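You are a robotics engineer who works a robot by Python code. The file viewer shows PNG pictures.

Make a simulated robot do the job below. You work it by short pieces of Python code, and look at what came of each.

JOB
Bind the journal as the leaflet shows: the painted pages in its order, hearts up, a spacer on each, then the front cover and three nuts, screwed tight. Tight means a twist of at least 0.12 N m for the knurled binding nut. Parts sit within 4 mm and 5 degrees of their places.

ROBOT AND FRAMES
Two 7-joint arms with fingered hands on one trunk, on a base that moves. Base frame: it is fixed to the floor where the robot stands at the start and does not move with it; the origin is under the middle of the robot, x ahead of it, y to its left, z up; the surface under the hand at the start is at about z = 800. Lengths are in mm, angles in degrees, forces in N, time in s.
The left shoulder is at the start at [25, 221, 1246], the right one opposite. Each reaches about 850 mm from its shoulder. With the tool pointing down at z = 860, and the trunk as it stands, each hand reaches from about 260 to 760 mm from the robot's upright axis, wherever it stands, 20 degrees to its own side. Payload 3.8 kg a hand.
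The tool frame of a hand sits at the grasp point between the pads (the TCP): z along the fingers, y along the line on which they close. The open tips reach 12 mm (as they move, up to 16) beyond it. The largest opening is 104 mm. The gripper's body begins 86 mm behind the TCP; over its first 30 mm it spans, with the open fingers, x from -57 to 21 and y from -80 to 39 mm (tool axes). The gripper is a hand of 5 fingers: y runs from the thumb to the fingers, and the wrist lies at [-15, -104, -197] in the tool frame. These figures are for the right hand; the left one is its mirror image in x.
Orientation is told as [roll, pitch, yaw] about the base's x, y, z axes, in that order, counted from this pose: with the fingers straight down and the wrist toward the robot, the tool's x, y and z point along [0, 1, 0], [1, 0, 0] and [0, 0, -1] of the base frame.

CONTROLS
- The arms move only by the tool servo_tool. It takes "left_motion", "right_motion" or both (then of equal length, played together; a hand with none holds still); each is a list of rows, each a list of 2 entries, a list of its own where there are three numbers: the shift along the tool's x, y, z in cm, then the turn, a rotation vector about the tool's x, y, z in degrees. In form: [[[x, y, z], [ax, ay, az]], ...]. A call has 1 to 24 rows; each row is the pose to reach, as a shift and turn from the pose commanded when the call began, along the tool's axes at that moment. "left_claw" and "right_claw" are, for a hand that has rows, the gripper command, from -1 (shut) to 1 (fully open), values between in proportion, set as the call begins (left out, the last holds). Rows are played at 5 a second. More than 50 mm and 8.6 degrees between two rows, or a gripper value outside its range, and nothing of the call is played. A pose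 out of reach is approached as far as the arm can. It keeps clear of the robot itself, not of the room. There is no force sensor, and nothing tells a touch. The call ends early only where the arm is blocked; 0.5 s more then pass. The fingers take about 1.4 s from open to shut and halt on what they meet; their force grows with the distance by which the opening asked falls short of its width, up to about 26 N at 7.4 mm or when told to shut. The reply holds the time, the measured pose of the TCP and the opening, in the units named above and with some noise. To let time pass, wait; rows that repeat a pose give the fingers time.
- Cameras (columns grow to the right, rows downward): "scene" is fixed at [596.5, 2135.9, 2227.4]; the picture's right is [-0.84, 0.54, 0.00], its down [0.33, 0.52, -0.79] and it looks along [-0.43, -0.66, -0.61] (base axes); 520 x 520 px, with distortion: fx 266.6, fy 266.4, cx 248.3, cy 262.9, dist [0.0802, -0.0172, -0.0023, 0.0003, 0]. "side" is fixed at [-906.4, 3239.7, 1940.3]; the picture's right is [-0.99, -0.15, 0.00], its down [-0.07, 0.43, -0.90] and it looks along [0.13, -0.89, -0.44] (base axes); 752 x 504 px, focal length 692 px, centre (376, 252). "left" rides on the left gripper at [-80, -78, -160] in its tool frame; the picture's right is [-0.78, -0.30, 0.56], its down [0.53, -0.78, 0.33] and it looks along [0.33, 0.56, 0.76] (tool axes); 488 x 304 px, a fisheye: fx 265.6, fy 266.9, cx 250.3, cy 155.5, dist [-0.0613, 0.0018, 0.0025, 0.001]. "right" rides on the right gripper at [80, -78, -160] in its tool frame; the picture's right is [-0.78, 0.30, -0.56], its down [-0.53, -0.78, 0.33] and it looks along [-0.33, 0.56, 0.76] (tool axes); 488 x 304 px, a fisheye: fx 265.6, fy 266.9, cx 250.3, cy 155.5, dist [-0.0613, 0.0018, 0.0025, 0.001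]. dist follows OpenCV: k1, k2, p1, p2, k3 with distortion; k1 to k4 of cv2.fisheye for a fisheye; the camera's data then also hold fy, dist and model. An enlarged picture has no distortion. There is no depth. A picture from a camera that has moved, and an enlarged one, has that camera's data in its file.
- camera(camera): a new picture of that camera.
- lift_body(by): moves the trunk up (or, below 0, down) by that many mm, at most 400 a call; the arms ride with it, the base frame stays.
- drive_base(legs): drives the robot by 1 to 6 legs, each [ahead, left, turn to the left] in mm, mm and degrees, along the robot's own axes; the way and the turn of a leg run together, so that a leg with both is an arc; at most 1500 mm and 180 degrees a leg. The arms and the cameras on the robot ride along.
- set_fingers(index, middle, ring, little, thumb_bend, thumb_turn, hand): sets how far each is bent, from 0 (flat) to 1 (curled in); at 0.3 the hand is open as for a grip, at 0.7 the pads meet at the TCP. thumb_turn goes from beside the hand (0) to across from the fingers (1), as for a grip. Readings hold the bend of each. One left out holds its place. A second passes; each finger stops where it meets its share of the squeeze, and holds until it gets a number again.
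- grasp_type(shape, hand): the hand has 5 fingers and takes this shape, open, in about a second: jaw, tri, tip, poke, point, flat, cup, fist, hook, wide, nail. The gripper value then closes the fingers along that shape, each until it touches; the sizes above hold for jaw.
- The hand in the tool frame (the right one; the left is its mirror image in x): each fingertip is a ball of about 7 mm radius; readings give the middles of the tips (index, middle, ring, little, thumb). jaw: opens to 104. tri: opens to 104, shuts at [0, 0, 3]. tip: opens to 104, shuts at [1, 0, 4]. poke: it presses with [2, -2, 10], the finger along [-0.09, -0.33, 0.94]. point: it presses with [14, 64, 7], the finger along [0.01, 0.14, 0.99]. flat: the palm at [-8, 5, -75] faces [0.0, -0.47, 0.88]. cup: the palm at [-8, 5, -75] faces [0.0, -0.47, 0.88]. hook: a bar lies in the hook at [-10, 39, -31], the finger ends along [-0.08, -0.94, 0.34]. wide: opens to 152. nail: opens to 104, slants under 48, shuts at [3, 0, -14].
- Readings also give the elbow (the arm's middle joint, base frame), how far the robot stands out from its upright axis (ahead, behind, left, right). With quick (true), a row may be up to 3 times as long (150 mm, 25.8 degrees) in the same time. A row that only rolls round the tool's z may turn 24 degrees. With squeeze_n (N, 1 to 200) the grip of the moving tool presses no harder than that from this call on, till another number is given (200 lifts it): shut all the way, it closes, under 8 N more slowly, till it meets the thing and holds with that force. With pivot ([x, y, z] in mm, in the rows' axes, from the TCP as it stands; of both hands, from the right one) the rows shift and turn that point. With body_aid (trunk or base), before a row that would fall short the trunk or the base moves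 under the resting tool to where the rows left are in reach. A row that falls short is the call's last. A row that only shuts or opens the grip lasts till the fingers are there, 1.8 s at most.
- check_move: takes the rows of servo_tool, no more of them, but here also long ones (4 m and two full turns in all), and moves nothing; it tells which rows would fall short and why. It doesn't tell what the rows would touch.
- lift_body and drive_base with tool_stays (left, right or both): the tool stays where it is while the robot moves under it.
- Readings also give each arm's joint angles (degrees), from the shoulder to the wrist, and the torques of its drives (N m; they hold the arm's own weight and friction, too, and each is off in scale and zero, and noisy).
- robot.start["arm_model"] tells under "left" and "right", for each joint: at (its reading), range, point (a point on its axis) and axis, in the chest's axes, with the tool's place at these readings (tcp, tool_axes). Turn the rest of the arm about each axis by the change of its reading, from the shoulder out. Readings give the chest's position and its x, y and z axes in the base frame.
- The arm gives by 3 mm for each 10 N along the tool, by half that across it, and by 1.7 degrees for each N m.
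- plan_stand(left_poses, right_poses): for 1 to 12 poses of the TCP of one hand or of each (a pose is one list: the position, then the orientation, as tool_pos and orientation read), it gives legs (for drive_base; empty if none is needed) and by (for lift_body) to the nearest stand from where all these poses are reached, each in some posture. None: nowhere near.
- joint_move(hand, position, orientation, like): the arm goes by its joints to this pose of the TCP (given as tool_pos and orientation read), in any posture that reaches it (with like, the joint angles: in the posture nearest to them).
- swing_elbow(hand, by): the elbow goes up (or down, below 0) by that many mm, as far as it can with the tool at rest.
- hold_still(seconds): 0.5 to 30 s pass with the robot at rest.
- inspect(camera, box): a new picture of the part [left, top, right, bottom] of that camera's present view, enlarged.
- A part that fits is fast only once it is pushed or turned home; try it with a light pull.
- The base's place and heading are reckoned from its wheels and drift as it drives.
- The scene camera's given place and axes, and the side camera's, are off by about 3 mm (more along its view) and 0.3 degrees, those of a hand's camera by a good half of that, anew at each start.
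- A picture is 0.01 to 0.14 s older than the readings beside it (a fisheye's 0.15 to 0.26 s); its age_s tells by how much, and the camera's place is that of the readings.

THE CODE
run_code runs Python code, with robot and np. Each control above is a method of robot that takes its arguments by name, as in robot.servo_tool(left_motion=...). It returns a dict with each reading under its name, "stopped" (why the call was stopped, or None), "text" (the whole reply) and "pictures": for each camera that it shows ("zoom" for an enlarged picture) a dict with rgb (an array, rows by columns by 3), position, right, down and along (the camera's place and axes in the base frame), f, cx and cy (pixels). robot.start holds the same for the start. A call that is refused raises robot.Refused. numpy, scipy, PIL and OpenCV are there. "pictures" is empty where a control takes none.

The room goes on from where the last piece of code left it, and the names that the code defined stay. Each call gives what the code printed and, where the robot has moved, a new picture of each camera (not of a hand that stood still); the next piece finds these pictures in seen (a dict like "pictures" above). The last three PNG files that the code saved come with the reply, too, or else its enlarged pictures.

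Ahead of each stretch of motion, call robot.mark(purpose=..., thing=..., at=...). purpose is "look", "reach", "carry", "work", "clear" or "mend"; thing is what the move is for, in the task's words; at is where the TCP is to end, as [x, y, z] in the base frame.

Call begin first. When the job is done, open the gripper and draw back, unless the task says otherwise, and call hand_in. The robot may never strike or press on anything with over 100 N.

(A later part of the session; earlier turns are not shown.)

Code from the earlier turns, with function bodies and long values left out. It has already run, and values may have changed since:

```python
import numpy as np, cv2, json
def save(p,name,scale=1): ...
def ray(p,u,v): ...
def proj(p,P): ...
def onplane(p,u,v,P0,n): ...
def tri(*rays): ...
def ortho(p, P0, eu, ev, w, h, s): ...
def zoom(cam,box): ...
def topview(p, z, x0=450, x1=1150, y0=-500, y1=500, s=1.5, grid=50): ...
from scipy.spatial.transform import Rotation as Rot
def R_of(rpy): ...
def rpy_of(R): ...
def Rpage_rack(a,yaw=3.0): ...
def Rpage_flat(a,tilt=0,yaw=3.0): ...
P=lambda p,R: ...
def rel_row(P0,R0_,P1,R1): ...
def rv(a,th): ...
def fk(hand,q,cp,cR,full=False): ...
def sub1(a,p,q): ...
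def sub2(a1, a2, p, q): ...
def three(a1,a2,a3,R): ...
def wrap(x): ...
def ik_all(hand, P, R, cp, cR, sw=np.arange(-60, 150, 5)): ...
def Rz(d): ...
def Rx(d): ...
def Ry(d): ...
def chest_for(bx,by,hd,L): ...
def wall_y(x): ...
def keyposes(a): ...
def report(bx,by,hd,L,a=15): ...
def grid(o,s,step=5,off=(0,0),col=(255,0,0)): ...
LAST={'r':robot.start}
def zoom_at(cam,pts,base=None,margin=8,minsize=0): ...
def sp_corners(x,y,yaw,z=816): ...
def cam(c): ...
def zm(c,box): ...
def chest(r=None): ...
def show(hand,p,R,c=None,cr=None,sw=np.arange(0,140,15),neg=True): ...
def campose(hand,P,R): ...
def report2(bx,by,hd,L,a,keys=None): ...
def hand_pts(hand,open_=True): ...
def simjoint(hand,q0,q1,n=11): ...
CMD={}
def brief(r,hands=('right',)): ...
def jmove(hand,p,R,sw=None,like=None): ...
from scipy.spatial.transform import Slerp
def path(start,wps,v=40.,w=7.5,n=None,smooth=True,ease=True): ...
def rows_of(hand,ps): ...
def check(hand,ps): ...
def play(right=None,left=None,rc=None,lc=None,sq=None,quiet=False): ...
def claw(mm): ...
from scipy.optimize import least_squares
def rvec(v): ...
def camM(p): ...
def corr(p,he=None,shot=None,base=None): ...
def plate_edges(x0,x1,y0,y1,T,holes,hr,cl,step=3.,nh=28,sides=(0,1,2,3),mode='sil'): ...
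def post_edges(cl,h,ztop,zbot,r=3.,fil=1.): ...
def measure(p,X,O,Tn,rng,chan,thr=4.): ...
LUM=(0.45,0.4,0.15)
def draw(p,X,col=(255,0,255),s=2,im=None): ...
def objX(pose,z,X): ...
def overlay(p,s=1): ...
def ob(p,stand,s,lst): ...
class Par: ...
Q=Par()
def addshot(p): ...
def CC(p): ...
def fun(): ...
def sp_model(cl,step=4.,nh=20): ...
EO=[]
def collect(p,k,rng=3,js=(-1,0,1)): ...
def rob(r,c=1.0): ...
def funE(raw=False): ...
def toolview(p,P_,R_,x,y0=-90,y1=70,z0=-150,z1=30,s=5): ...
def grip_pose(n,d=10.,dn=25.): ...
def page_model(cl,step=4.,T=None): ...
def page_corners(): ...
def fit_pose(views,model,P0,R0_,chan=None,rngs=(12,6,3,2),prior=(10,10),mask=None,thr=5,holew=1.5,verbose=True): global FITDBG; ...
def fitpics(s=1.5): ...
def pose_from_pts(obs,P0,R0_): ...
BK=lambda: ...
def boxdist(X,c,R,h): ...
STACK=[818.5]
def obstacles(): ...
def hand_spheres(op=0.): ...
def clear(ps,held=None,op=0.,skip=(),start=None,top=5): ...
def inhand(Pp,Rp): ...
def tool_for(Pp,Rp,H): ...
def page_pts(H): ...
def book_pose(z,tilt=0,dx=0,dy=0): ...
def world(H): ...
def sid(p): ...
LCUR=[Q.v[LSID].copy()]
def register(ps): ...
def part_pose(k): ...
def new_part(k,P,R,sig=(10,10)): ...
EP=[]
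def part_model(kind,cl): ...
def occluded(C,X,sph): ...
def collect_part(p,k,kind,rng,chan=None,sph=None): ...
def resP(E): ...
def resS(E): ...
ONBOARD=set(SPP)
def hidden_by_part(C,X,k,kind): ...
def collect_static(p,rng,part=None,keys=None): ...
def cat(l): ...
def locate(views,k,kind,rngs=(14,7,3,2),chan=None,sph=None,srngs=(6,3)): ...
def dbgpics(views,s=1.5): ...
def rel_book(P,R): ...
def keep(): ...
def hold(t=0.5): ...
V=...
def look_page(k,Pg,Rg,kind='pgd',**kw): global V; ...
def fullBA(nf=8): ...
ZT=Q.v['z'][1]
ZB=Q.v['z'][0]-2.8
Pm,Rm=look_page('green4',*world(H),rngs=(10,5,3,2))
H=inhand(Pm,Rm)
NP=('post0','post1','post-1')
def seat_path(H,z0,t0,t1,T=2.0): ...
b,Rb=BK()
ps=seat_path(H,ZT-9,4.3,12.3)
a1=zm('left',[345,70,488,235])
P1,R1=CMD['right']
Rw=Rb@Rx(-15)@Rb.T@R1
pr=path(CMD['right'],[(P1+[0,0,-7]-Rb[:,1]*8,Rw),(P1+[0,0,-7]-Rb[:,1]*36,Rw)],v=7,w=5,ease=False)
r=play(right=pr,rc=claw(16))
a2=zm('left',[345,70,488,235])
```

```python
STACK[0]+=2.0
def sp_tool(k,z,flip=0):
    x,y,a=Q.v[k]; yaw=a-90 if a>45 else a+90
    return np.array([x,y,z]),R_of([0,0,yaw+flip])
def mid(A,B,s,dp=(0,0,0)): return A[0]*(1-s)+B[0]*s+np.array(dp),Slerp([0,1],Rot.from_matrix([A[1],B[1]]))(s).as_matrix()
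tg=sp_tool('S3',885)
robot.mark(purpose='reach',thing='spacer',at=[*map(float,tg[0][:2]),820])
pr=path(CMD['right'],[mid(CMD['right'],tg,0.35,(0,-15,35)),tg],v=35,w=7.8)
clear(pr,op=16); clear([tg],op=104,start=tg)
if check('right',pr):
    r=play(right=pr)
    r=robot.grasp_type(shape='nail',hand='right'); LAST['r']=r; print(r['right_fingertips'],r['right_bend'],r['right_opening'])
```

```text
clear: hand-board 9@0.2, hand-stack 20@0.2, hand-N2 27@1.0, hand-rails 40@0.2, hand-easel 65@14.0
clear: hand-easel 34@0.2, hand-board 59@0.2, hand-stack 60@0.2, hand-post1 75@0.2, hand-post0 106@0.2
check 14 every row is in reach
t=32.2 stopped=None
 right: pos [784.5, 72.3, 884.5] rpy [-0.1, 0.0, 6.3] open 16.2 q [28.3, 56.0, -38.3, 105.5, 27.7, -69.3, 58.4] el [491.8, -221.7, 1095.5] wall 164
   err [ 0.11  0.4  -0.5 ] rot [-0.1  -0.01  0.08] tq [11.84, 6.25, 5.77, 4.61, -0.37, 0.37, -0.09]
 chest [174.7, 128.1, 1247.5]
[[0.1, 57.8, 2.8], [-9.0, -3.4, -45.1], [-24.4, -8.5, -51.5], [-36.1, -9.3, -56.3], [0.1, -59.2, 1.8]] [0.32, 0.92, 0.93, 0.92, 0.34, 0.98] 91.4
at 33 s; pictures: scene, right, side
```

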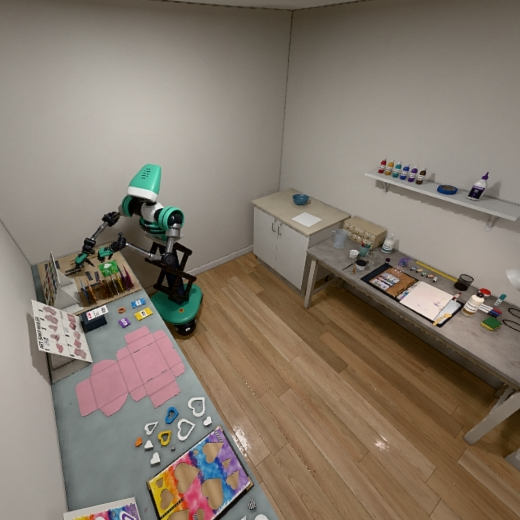

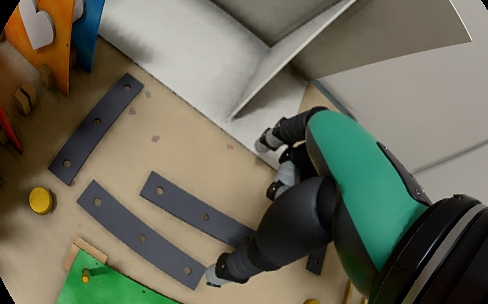

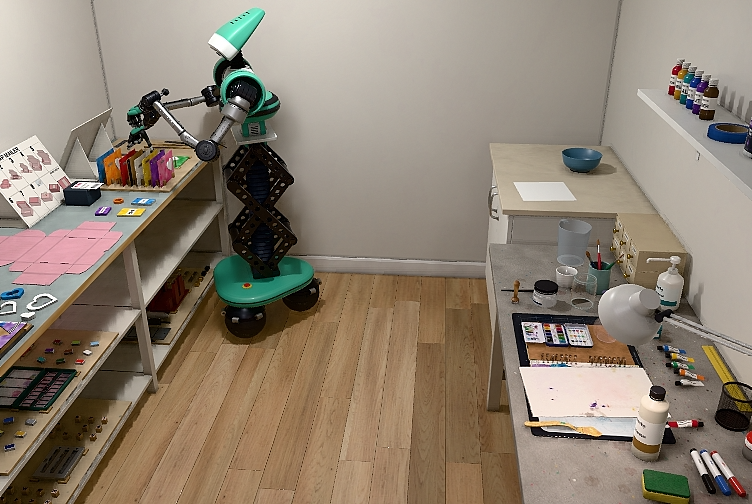

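```python
tg=sp_tool('S3',ZB+30)
pr=path(CMD['right'],[tg],v=9)
r=play(right=pr,rc=claw(36)); print(r['right_fingertips'],r['right_bend'],r['right_opening'])
P_,R_=CMD['right']
bl=cam('left'); hl=zoom_at('left',np.array([P_+[a,b,c] for a in(-60,60) for b in(-60,60) for c in(-35,70)]),bl,0); hr_=zm('right',[170,110,330,290]); hs=zm('scene',[55,235,105,290])
save(np.hstack([hl['rgb'],hr_['rgb']]),'a.png',2); save(hs,'b.png',2)
```

```text
t=36.9 stopped=None
 right: pos [784.6, 72.4, 845.2] rpy [-0.1, -0.1, 6.1] open 34.6 q [25.9, 53.5, -39.8, 101.1, 23.8, -64.7, 59.4] el [487.1, -215.6, 1078.7] wall 170
   err [0.21 0.5  0.54] rot [-0.09 -0.11 -0.12] tq [11.1, 6.18, 5.53, 5.39, -0.59, 0.26, -0.01]
 chest [174.7, 128.0, 1247.5]
[[1.9, 22.8, -13.9], [-9.0, -4.1, -46.3], [-25.0, -6.9, -54.7], [-35.8, -7.9, -61.9], [1.3, -25.0, -15.0]] [0.7, 0.93, 0.95, 0.96, 0.46, 1.0] 34.6
at 37 s; pictures: scene, right, side, a.png, b.png
```

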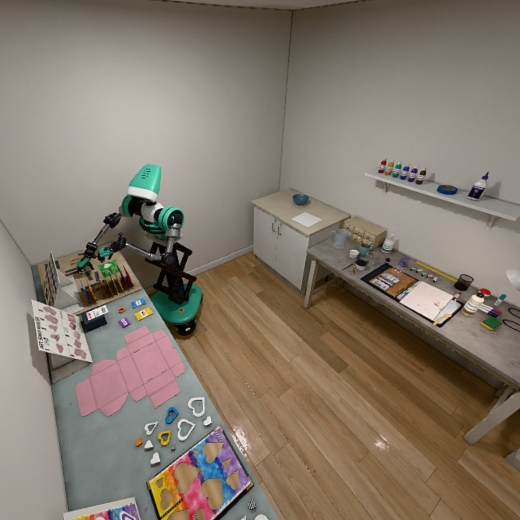

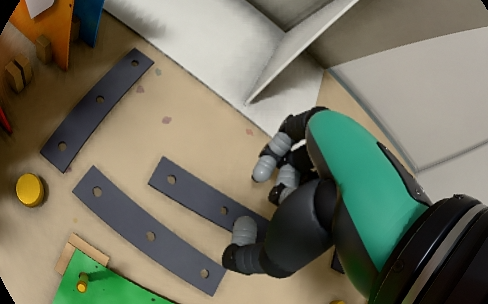

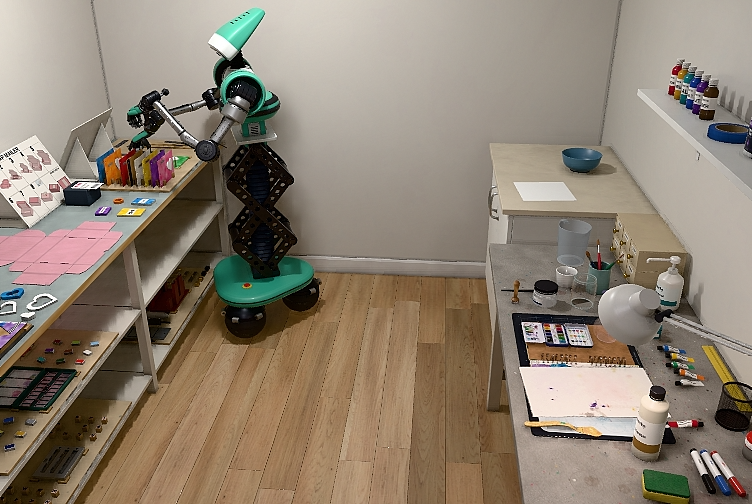

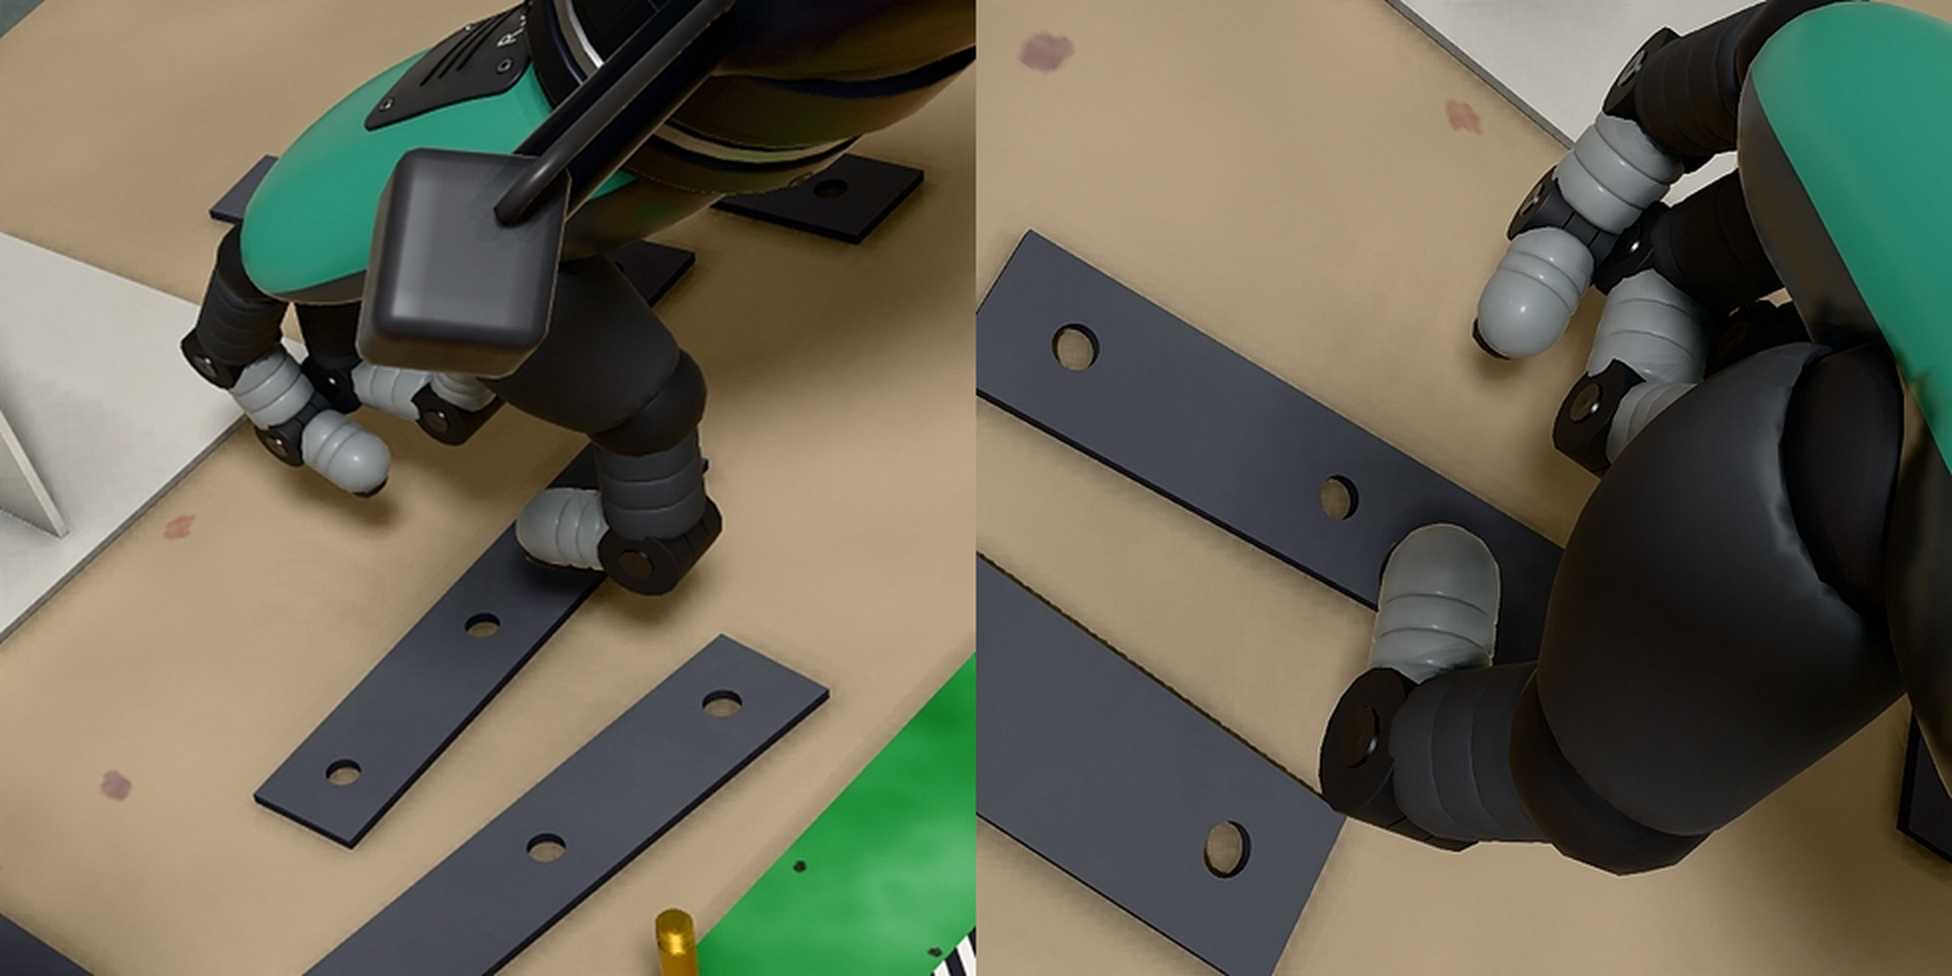

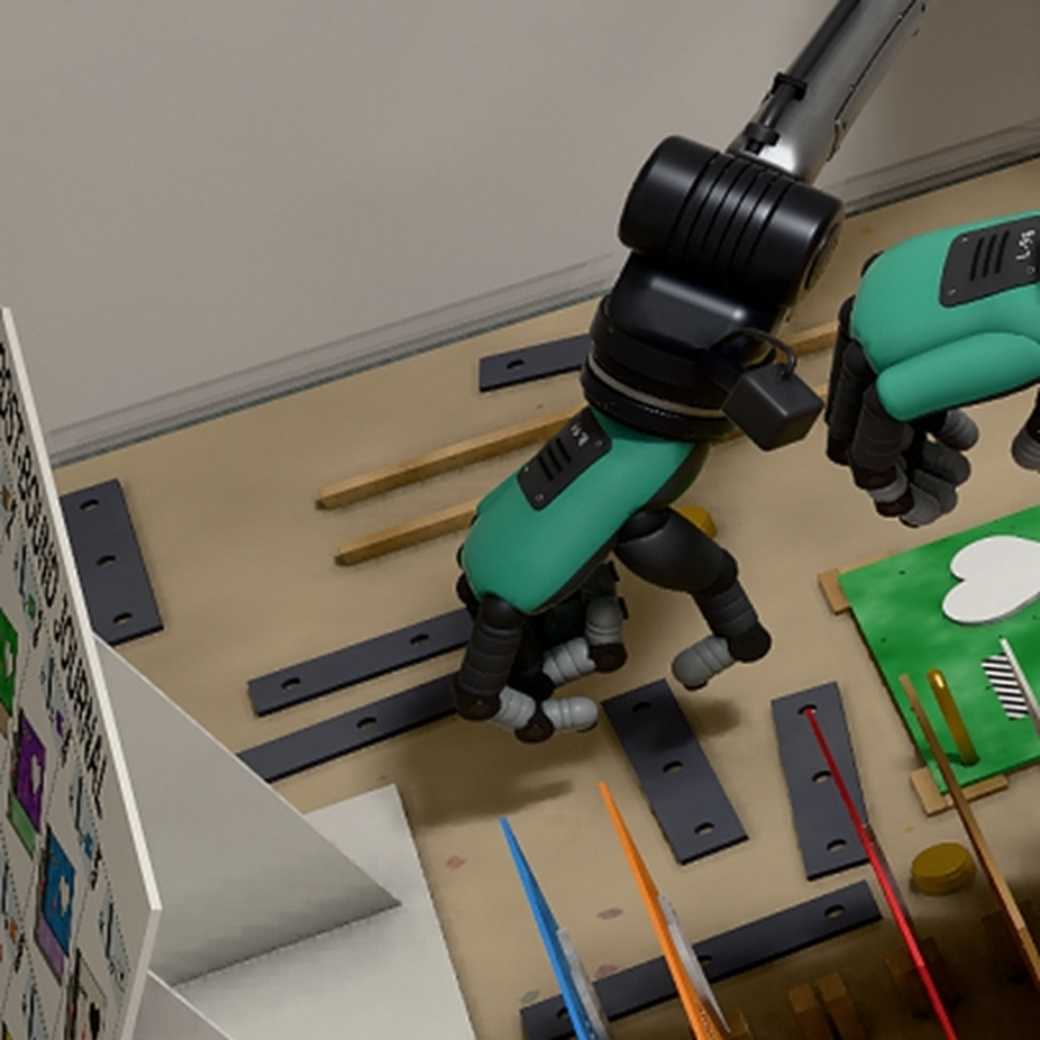

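```python
register([hl,hr_])
EO.clear()
for rng in(10,5,3):
    EO.clear()
    for p in(hl,hr_): collect_static(p,rng,keys=['S2','S3'])
    Q.solve(lambda:rob(cat(resS(EO)),max(.4,rng/5))/max(1,rng/5)/1.5,[sid(hl),sid(hr_)])
print(Q.v[sid(hr_)],Q.v[sid(hl)]-Q.m[sid(hl)],[(e[1],int((np.abs(r)<.7).sum())) for e,r in zip(EO,resS(EO))])
Pm_=np.array(LAST['r']['right_tool_pos']);Rm_=R_of(LAST['r']['right_orientation'])
def tt(a,b): X,e=tri(ray(CC(hl),a[0]/2,a[1]/2),ray(CC(hr_),(b[0]-976)/2,b[1]/2)); return (Rm_.T@(X-Pm_)).round(1),e
print('mid DIP',tt((438,418),(1587,405))); print('mid PIP',tt((333,381),(1635,245))); print('idx DIP',tt((278,440),(1528,208))); print('idx tip',tt((360,462),(1522,312))); print('idx nail',tt((370,494),(1485,348))); print('thumb IP',tt((635,565),(1358,735))); print('thumb tip',tt((548,522),(1442,575)))
print('hole',tt((483,626),(1339,497)))
```

```text
[ 0.57  0.12  0.64 -0.   -0.03  0.02] [-0.02 -0.02 -0.04  0.    0.01 -0.  ] [('S2', 78), ('S3', 73), ('S2', 19), ('S3', 46)]
mid DIP (array([ 11. ,  -8.6, -50.5]), [0.59, 0.59])
mid PIP (array([ 11.3,  15.1, -51.5]), [0.6, 0.6])
idx DIP (array([ 18.4,  25.5, -35.2]), [2.38, 2.38])
idx tip (array([ 12.8,  11.1, -31.3]), [0.45, 0.45])
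idx nail (array([ 10.4,  11.7, -19. ]), [1.25, 1.25])
thumb IP (array([  7.5, -44.8, -19.7]), [2.09, 2.09])
thumb tip (array([  3.5, -22.7, -18.8]), [1.97, 1.97])
hole (array([ 5.4, -4.2, 20.3]), [1.11, 1.11])
at 37 s; pictures: none, as the robot has not moved
```

```python
def align_fixed(p,pts):
    def f(x):
        c=corr(p,None,x); return np.r_[np.concatenate([proj(c,X)[0]-[u,v] for X,u,v in pts])/0.5,x[:3]/3,x[3:]/0.3]
    o=least_squares(f,np.zeros(6)); print('align',o.x,np.std(o.fun)); return o.x
def hole(k,j): return objX(Q.v[k],Q.v['z'][0],np.array([[j*49.83,0,0]]))[0]
pts=[(hole('S3',-1),643/2,707/2),(hole('S3',0),672/2,767/2),(hole('S3',1),704/2,828/2),(hole('S2',0),822/2,776/2),(hole('S2',1),836/2,845/2),(hole('S5',1),290/2,683/2),(hole('S5',0),420/2,638/2),(hole('S4',0),367/2,722/2),(hole('S7',0),106/2,560/2),(hole('S7',1),122/2,618/2),(hole('S6',1),515/2,365/2),(hole('S1',-1),835/2,912/2)]
SCN=align_fixed(hs,pts); hsc=corr(hs,None,SCN)
def tt(a,b): X,e=tri(ray(hsc,a[0]/2,a[1]/2),ray(CC(hr_),(b[0]-976)/2,b[1]/2)); return (Rm_.T@(X-Pm_)).round(1),e
print('mid DIP',tt((609,656),(1587,405))); print('mid PIP',tt((535,686),(1635,245))); print('idx DIP',tt((533,733),(1528,208))); print('idx tip',tt((582,715),(1522,312))); print('thumb IP',tt((756,646),(1358,735))); print('thumb tip',tt((688,666),(1442,580)));print('hole',tt((672,767),(1339,497)))
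hside=zm('side',[115,125,165,160]); save(hside,'a.png',1.5)
```

```text
align [ 2.65 -4.25 -0.9   0.11 -0.06  0.22] 0.7093567518802634
mid DIP (array([  0.3,   2.9, -34.2]), [0.69, 0.69])
mid PIP (array([ -1.5,  31.6, -31.8]), [0.56, 0.56])
idx DIP (array([  8.5,  39. , -16.5]), [1.52, 1.52])
idx tip (array([  4.4,  21.4, -15.3]), [0.12, 0.12])
thumb IP (array([ 11.3, -45.5, -22.5]), [1.15, 1.15])
thumb tip (array([  4.7, -21.6, -19.3]), [0.69, 0.69])
hole (array([ 3.6, -0.6, 25.4]), [0.61, 0.61])
at 37 s; pictures: a.png
```

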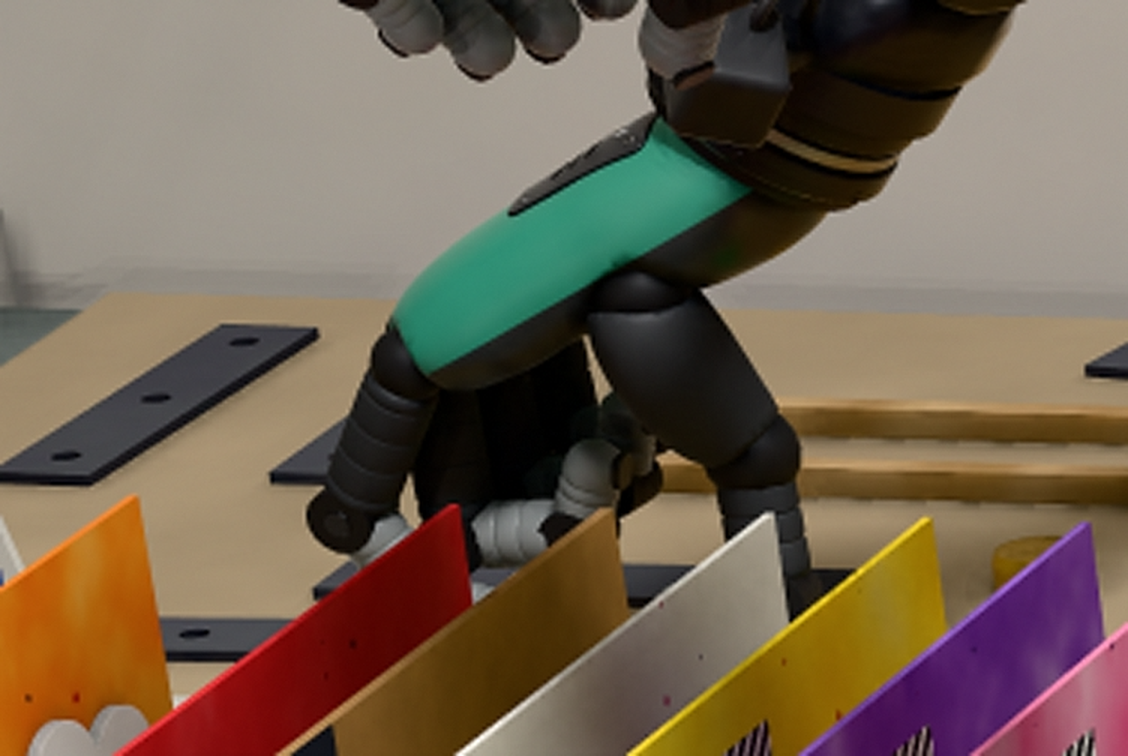

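```python
def sp_grip(k,z,flip=0,off=(2.5,-0.6)):
    P,R=sp_tool(k,z,flip); return P-R@np.array([off[0],off[1],0]),R
pr=[sp_grip('S3',ZB+dz) for dz in(22,12,4,-1,-4,-5.5)]
r=play(right=pr); print(r['right_fingertips'],r['right_bend'],r['right_opening'])
a=zm('right',[200,130,300,260]); b_=zm('scene',[68,260,100,285]); c_=zm('left',[305,120,375,175])
save(np.hstack([a['rgb'],c_['rgb'],b_['rgb'][:488]]),'a.png',1.3)
```

```text
t=38.6 stopped=None
 right: pos [784.4, 68.8, 808.6] rpy [-0.1, 0.0, 6.1] open 35.9 q [25.1, 51.6, -42.4, 96.2, 21.1, -59.9, 60.6] el [482.8, -207.7, 1077.0] wall 178
   err [-0.85 -0.68 -0.56] rot [-0.1  -0.01 -0.12] tq [10.69, 6.33, 5.68, 4.99, -0.57, 0.33, -0.01]
 chest [174.6, 128.0, 1248.3]
[[2.2, 24.8, -14.3], [-9.0, -4.1, -46.3], [-25.0, -6.9, -54.7], [-35.8, -7.9, -61.9], [1.0, -26.0, -14.8]] [0.68, 0.93, 0.95, 0.96, 0.46, 1.0] 35.9
at 39 s; pictures: scene, right, side, a.png
```

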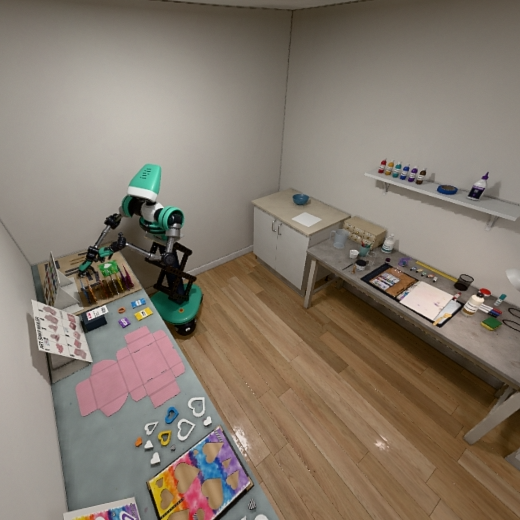

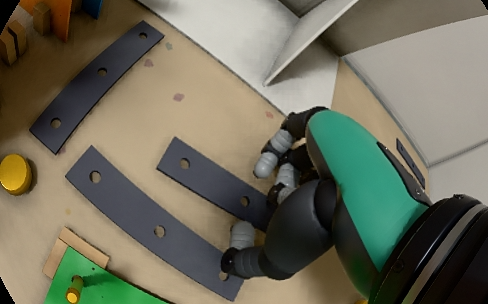

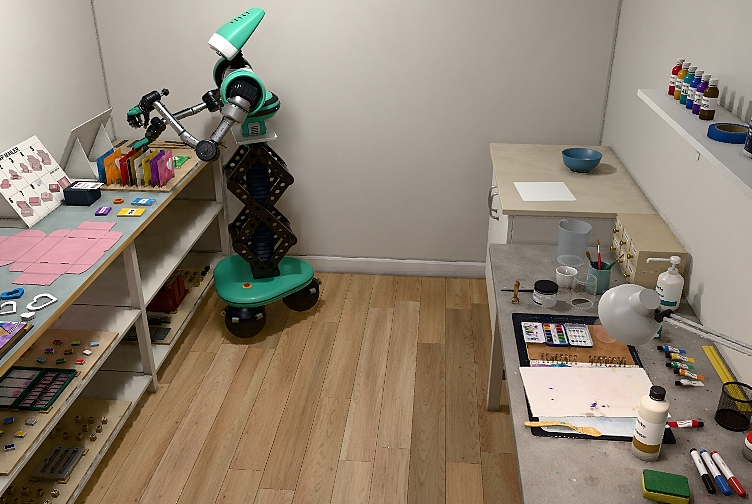

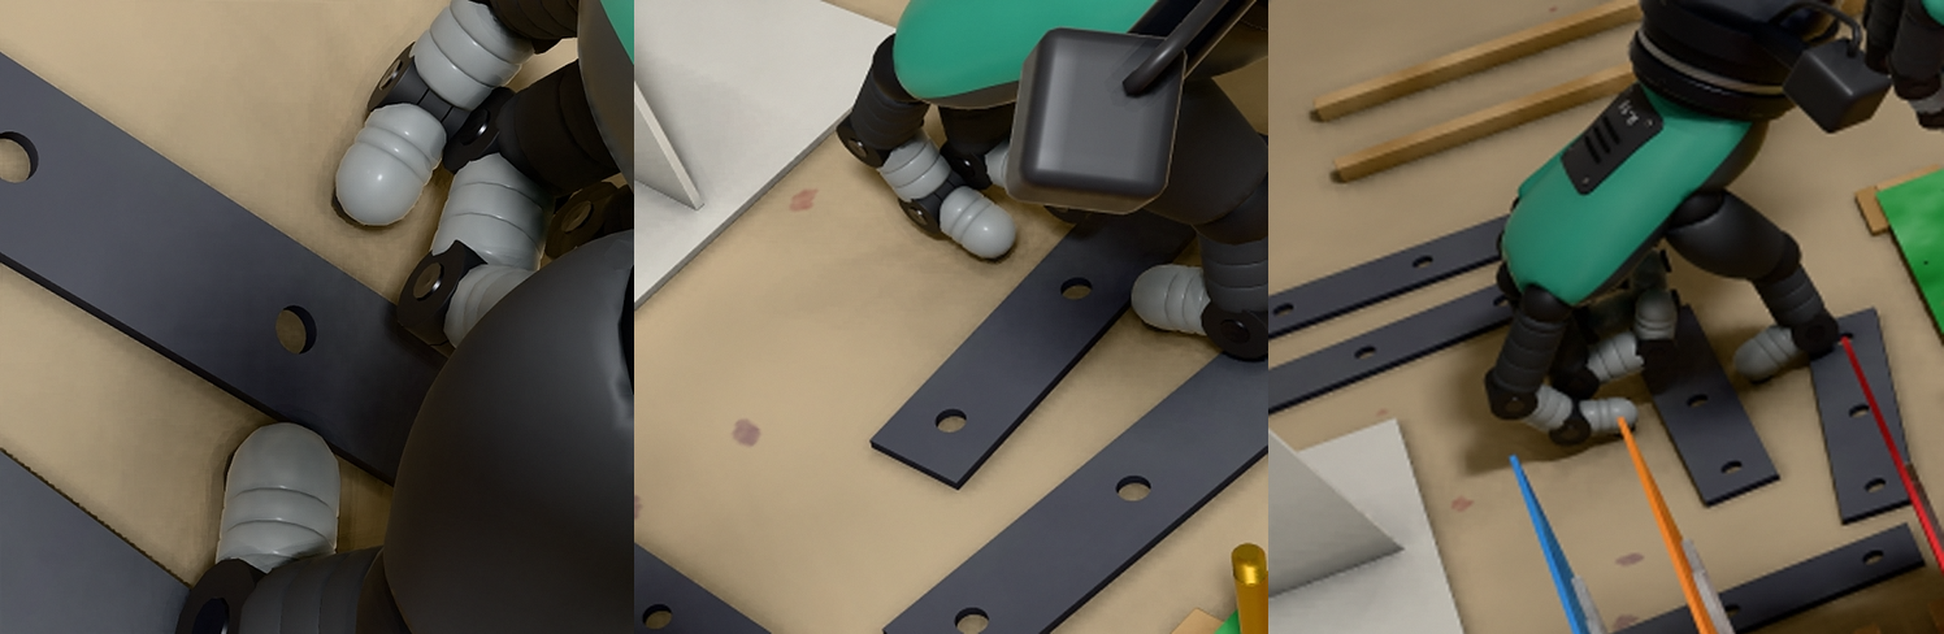

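```python
r=play(right=[sp_grip('S3',ZB-6.8)]); print(r['right_fingertips'],r['right_opening'])
robot.mark(purpose='carry',thing='spacer',at=[630,135,822])
r=play(right=[CMD['right']],rc=-1,sq=5); print(r['right_fingertips'],r['right_bend'],r['right_opening'])
a=zm('right',[200,130,300,260])
r=play(right=[sp_grip('S3',ZB-6.8+dz) for dz in(8,16,24)]); print(r['right_fingertips'],r['right_bend'],r['right_opening'])
b_=zm('right',[140,110,320,270]); c_=zm('left',[305,100,395,190])
save(np.hstack([a['rgb'],b_['rgb'],c_['rgb']]),'a.png',1.3)
```

```text
t=39.3 stopped=None
 right: pos [784.4, 68.7, 808.0] rpy [-0.1, 0.0, 6.1] open 35.9 q [25.1, 51.6, -42.4, 96.1, 21.0, -59.8, 60.6] el [482.8, -207.7, 1077.0] wall 178
   err [-0.85 -0.78  0.14] rot [-0.1  -0.01 -0.12] tq [10.88, 6.04, 5.5, 5.16, -0.52, 0.4, -0.08]
 chest [174.6, 128.0, 1248.3]
[[2.2, 24.8, -14.3], [-9.0, -4.1, -46.3], [-25.0, -6.9, -54.7], [-35.8, -7.9, -61.9], [1.0, -26.0, -14.8]] 35.9
t=40.8 stopped=None
 right: pos [784.2, 68.6, 808.1] rpy [-0.1, 0.0, 6.1] open 20.6 q [25.1, 51.6, -42.4, 96.1, 21.0, -59.8, 60.6] el [482.8, -207.7, 1077.0] wall 178
   err [-1.05 -0.88  0.24] rot [-0.1  -0.01 -0.12] tq [10.79, 6.51, 5.04, 5.13, -0.4, 0.24, -0.1]
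 chest [174.3, 128.0, 1248.3]
[[2.8, 17.0, -12.5], [-8.6, -4.0, -52.1], [-25.0, -6.9, -60.2], [-35.9, -7.2, -65.5], [2.7, -19.1, -15.1]] [0.72, 0.96, 0.98, 0.99, 0.5, 1.0] 20.6
t=42.1 stopped=None
 right: pos [785.5, 68.2, 832.5] rpy [-0.1, -0.1, 6.1] open 20.5 q [25.8, 53.3, -41.1, 99.4, 23.1, -62.6, 59.9] el [485.6, -212.2, 1080.5] wall 174
   err [ 0.25 -1.28  0.64] rot [-0.09 -0.11 -0.12] tq [11.5, 7.02, 5.87, 5.26, -0.35, 0.18, -0.07]
 chest [174.6, 128.0, 1248.3]
[[2.8, 17.0, -12.5], [-9.0, -3.2, -57.2], [-25.3, -6.4, -63.2], [-36.8, -7.3, -69.1], [1.4, -19.3, -13.9]] [0.72, 1.0, 1.0, 1.0, 0.5, 1.0] 20.5
at 42 s; pictures: scene, right, side, a.png
```

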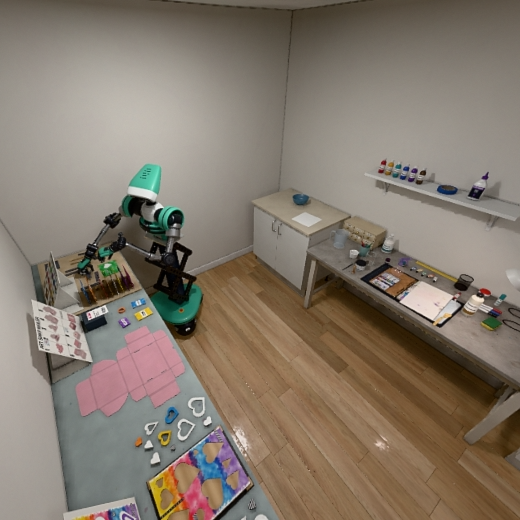

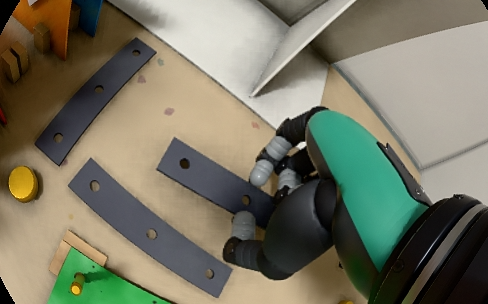

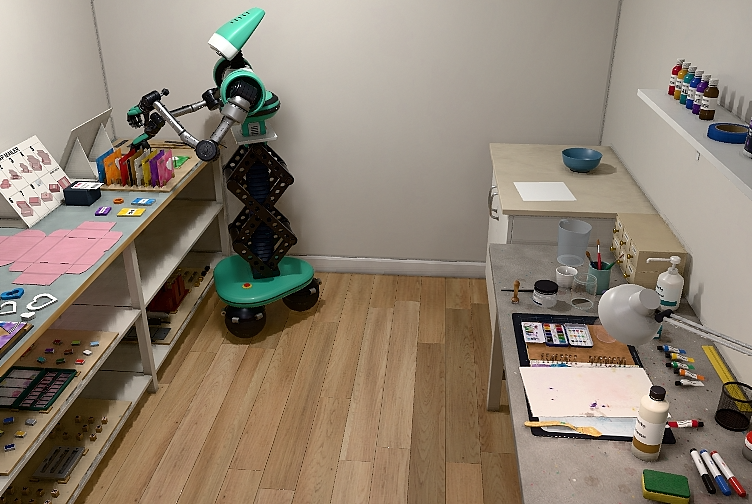

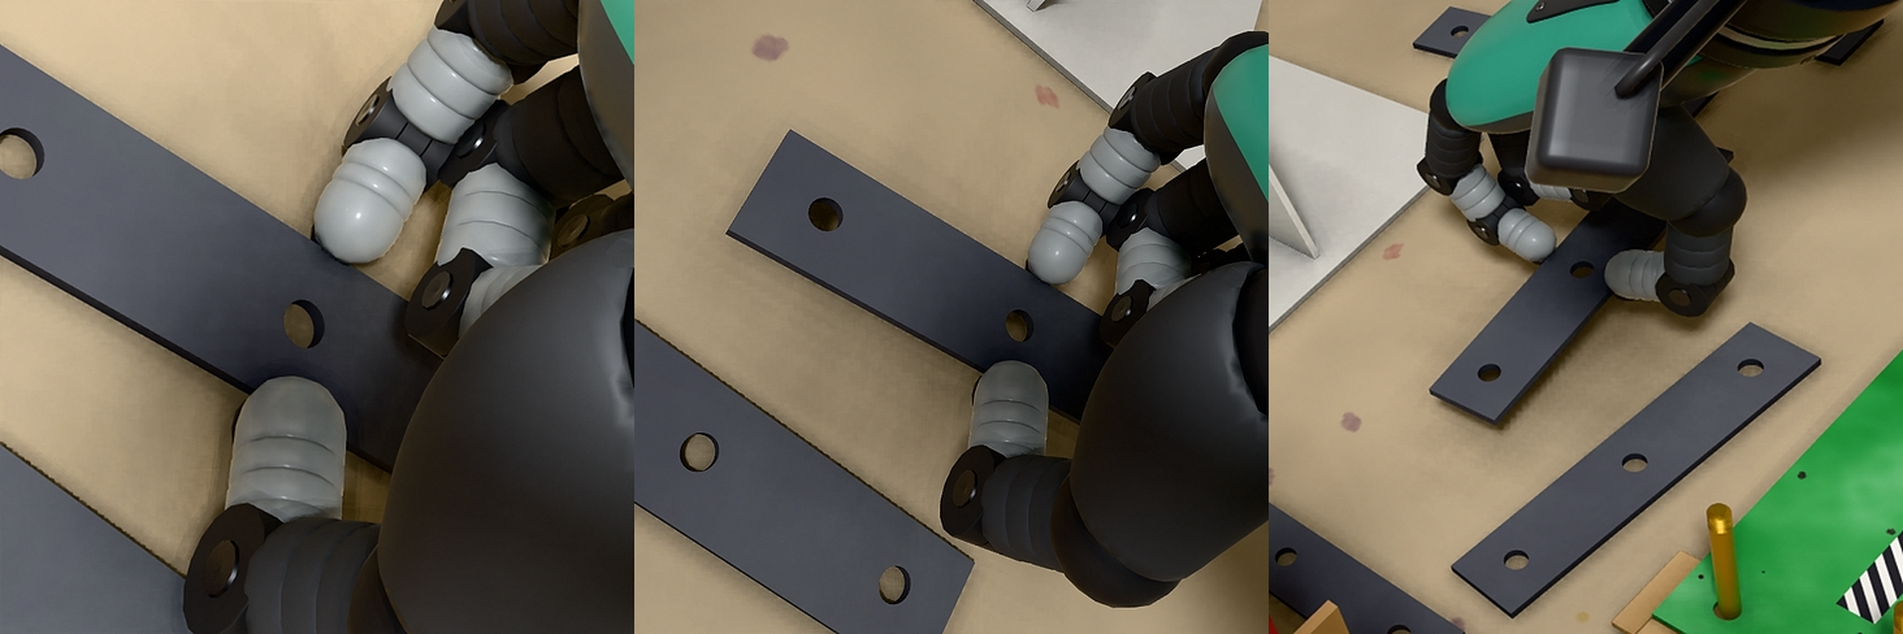

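```python
ONBOARD.discard('S3'); SHAPE=['nail']
_jaw=hand_spheres
def hand_spheres(op=0.):
    if SHAPE[0]=='jaw': return _jaw(op)
    h=op/2.
    return np.array([(2.5,7+h,-13.5,7.5),(3,22+h,-15,8.5),(6,38+h*.7,-37,9.5),(9,36,-62,10),(11,27,-86,11),(2,-8-h,-14.5,8.5),(3,-32-h,-21,10.5),(8,-48-h*.5,-52,12),(10,-42,-85,16),
      (-10,3,-33,8),(-10,30,-32,9.5),(-27,0,-38,8),(-29,27,-36,9.5),(-39,-2,-47,7),(-46,20,-44,9),(-30,27,-80,28),(-15,-15,-105,30),(-15,-58,-135,42),(-15,-104,-197,52),(80,-78,-165,28)],float)
def sp_pts(H):
    X=np.array([[x,y,z] for x in np.linspace(-65,65,27) for y in(-13,0,13) for z in(0,-3)]); return X@H[1].T+H[0]
HS0=(np.array([2.5,-0.6,-9.6]),R_of([0,0,90]).T@np.eye(3))
H=HS0
tg=tool_for(*book_pose(ZT+15),H); print(tg[0],rpy_of(tg[1]))
A=CMD['right']; w1=mid(A,tg,0.3); w1=(np.array([w1[0][0]+12,w1[0][1]-8,tg[0][2]+6]),w1[1]); w2=mid(A,tg,0.75,(0,0,0)); w2=(np.array([*w2[0][:2],tg[0][2]+10]),w2[1])
pr=path(A,[w1,w2,tg],v=25,w=7)
clear(pr,sp_pts(H),op=21,top=8)
if check('right',pr):
    r=play(right=pr); r=hold(); print(r['right_fingertips'],r['right_opening'])
```

```text
[630.35 135.32 872.23] [ 0.    0.   93.66]
clear: part-post-1 12@14.0, part-post0 12@14.0, part-post1 12@14.0, hand-post0 16@14.0, hand-post1 21@9.8, hand-board 26@0.2, part-board 26@0.2, hand-post-1 45@14.0
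check 14 every row is in reach
t=45.1 stopped=None
 right: pos [630.0, 136.0, 871.4] rpy [-0.3, -0.1, 93.8] open 20.5 q [29.8, 64.8, -47.7, 111.5, 84.4, -51.0, -38.6] el [489.1, -250.4, 1129.2] wall 135
   err [-0.35  0.68 -0.83] rot [ 0.12 -0.29  0.14] tq [10.38, 5.8, 6.16, 3.92, 0.59, 0.45, -0.04]
 chest [174.6, 128.1, 1248.3]
[[2.8, 17.0, -12.5], [-9.0, -3.2, -57.2], [-25.3, -6.4, -63.2], [-36.8, -7.3, -69.1], [3.0, -19.8, -14.2]] 20.5
at 46 s; pictures: scene, right, side
```

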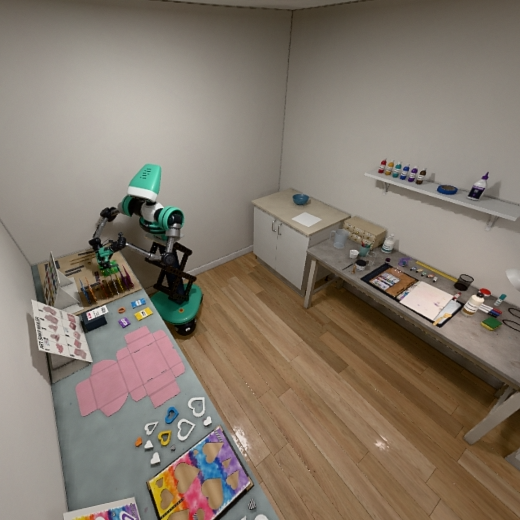

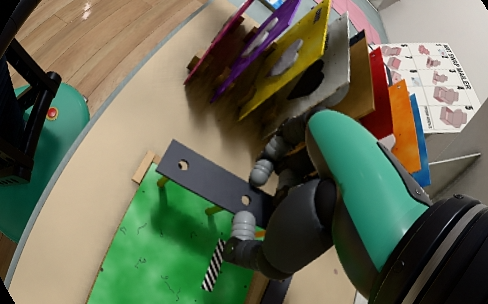

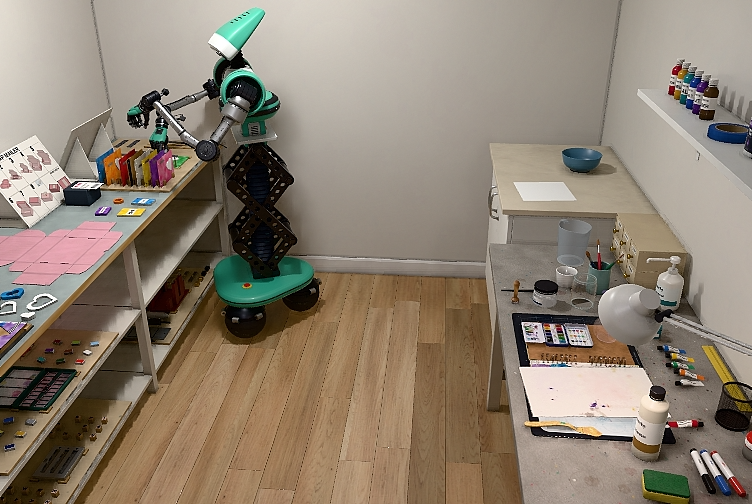

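```python
def hand_world(op):
    S=hand_spheres(op).copy(); P,R=CMD['right']; S[:,:3]=S[:,:3]@R.T+P; return S[:-1]
def look_sp(k,Pg,Rg,rngs=(14,7,3,2),extra=True):
    global V
    V=[zm('left',[355,150,440,235]),zm('left',[322,30,488,235]),zm('right',[125,110,300,260]),zm('right',[90,150,290,304])]
    register(V); Q.s[sid(V[0])]*=2; Q.s[sid(V[2])]*=1.7
    new_part(k,Pg,Rg,(6,6)); sph=hand_world(21); sph[:,3]-=1.5
    if extra: new_part('top',*book_pose(STACK[0]),(0.8,0.4))
    shots=sorted({sid(p) for p in V})
    def coll(rs,rp):
        EO.clear(); EP.clear()
        for p in V:
            collect_static(p,rs,(k,'spd'))
            if extra:
                n0=len(EP); collect_part(p,'top','pgd',rs,None,sph)
                if len(EP)>n0:
                    e=EP.pop(); P,R=part_pose('top'); ok=~hidden_by_part(CC(p)['position'],e[3]@R.T+P,k,'spd')&(e[8]<4)
                    if ok.sum()>5: EP.append(e[:3]+(e[3][ok],e[4][ok],e[5],e[6][ok],e[7][ok],e[8][ok]))
            if rp: collect_part(p,k,'spd',rp,LUM,sph)
    ex=['top'] if extra else []
    for rs in(10,5,3):
        coll(rs,0); c=max(.4,rs/5); Q.solve(lambda:rob(np.r_[cat(resS(EO)),cat(resP(EP))],c)/max(1,c)/1.5,shots+ex,max_nfev=12)
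    for rng in rngs:
        coll(3,rng); c=max(.4,rng/5)
        if rng>3:
            E=[e for e in EP if e[1]==k]; Q.solve(lambda:rob(cat(resP(E)),c)/max(1,c)/1.5,[k],max_nfev=25)
        else: Q.solve(lambda:np.r_[rob(cat(resS(EO)),.4),rob(cat(resP(EP)),c)]/1.5,[k]+shots+ex,max_nfev=12)
    print('inliers',[(e[0]['cam'][0],e[1],int((np.abs(r)<.7).sum()),len(r)) for e,r in zip(EP,resP(EP))],'static',sum(int((np.abs(r)<.7).sum()) for r in resS(EO)))
    for s in shots:
        print(' ',s,Q.v[s]-Q.m[s])
        if s[0]=='L': LCUR[0]=Q.v[s].copy()
    if extra: print('  top',Q.v['top'])
    P,R=part_pose(k); print('  sd',Q.sd[k]); rel_book(P,R); return P,R
Pm,Rm=look_sp('sA',*world(H))
save(dbgpics(V),'a.png')
```

```text
inliers [('l', 'top', 57, 74), ('l', 'sA', 44, 46), ('l', 'top', 89, 100), ('l', 'sA', 45, 51), ('r', 'top', 10, 19), ('r', 'sA', 93, 95), ('r', 'top', 43, 50), ('r', 'sA', 92, 95)] static 634
  ('L', 8) [ 0.24  0.05 -0.08 -0.   -0.   -0.03]
  ('R', 8) [ 0.98 -0.94  0.75 -0.   -0.05 -0.02]
  top [ 0.22  1.17 -0.24 -0.38 -0.12  0.34]
  sd [0.13 0.17 0.31 0.6  0.32 0.17]
holes - post tops [[1.15, -1.23, 9.14], [0.92, -0.94, 13.93], [0.69, -0.66, 18.72]] rot [ 0.45 -5.52  0.35]
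at 46 s; pictures: a.png
```

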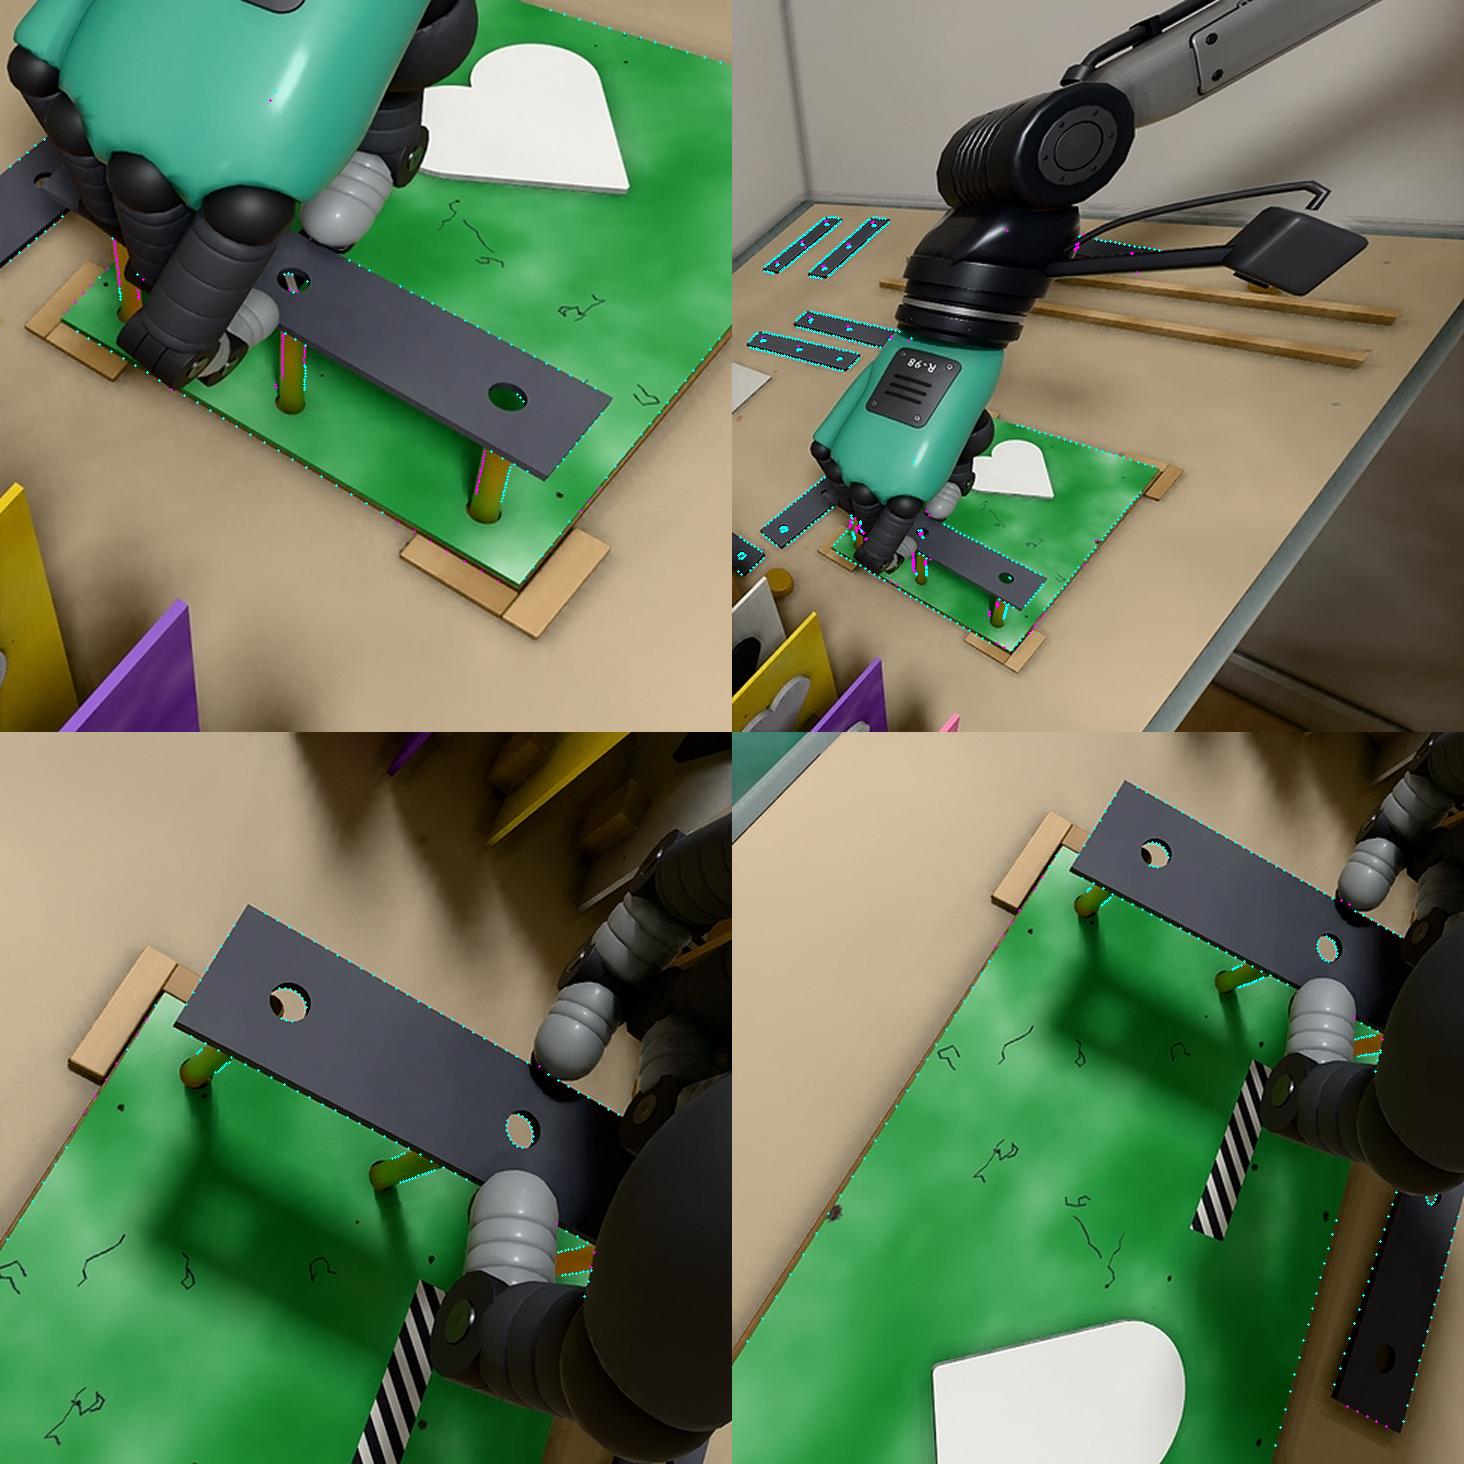

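```python
H=inhand(Pm,Rm); print(H[0],Rot.from_matrix(HS0[1].T@H[1]).as_rotvec(degrees=True))
def sp_pose(z,ty=0):
    P,R=book_pose(z); return P,R@Ry(ty)
pr=[tool_for(*sp_pose(ZT+dz,t),H) for dz,t in((11,-4),(7.5,-2.5),(6,-2))]
r=play(right=pr); r=hold(); print(r['right_fingertips'])
Pm,Rm=look_sp('sB',*world(H),rngs=(7,3,2))
save(np.hstack([V[0]['rgb'],V[2]['rgb']]),'a.png',1.5)
```

```text
[ 1.58 -1.54 -8.53] [ 0.45 -5.52  0.35]
t=46.5 stopped=None
 right: pos [629.0, 135.6, 863.3] rpy [3.7, 0.4, 93.3] open 20.5 q [30.6, 62.5, -48.1, 108.2, 86.7, -53.8, -39.1] el [491.6, -238.8, 1120.4] wall 147
   err [ 0.14 -0.5  -0.91] rot [ 0.05  0.19 -0.02] tq [10.74, 5.71, 5.96, 4.59, 0.55, 0.39, 0.0]
 chest [174.5, 127.9, 1248.3]
[[2.8, 17.0, -12.5], [-9.0, -3.2, -57.2], [-25.3, -6.4, -63.2], [-36.8, -7.3, -69.1], [3.0, -19.8, -14.2]]
inliers [('l', 'top', 57, 64), ('l', 'sB', 44, 45), ('l', 'top', 79, 92), ('l', 'sB', 47, 56), ('r', 'top', 10, 15), ('r', 'sB', 89, 95), ('r', 'top', 41, 46), ('r', 'sB', 87, 94)] static 551
  ('L', 9) [-0.   -0.04  0.16 -0.    0.02  0.01]
  ('R', 9) [ 3.12 -1.64  0.45 -0.03 -0.11 -0.05]
  top [ 0.1   1.2   0.02 -0.38 -0.09  0.32]
  sd [0.14 0.2  0.36 0.62 0.32 0.17]
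holes - post tops [[-0.52, 0.19, 4.29], [-0.55, 0.17, 5.94], [-0.57, 0.14, 7.59]] rot [-0.51 -1.9  -0.04]
at 47 s; pictures: scene, right, side, a.png
```

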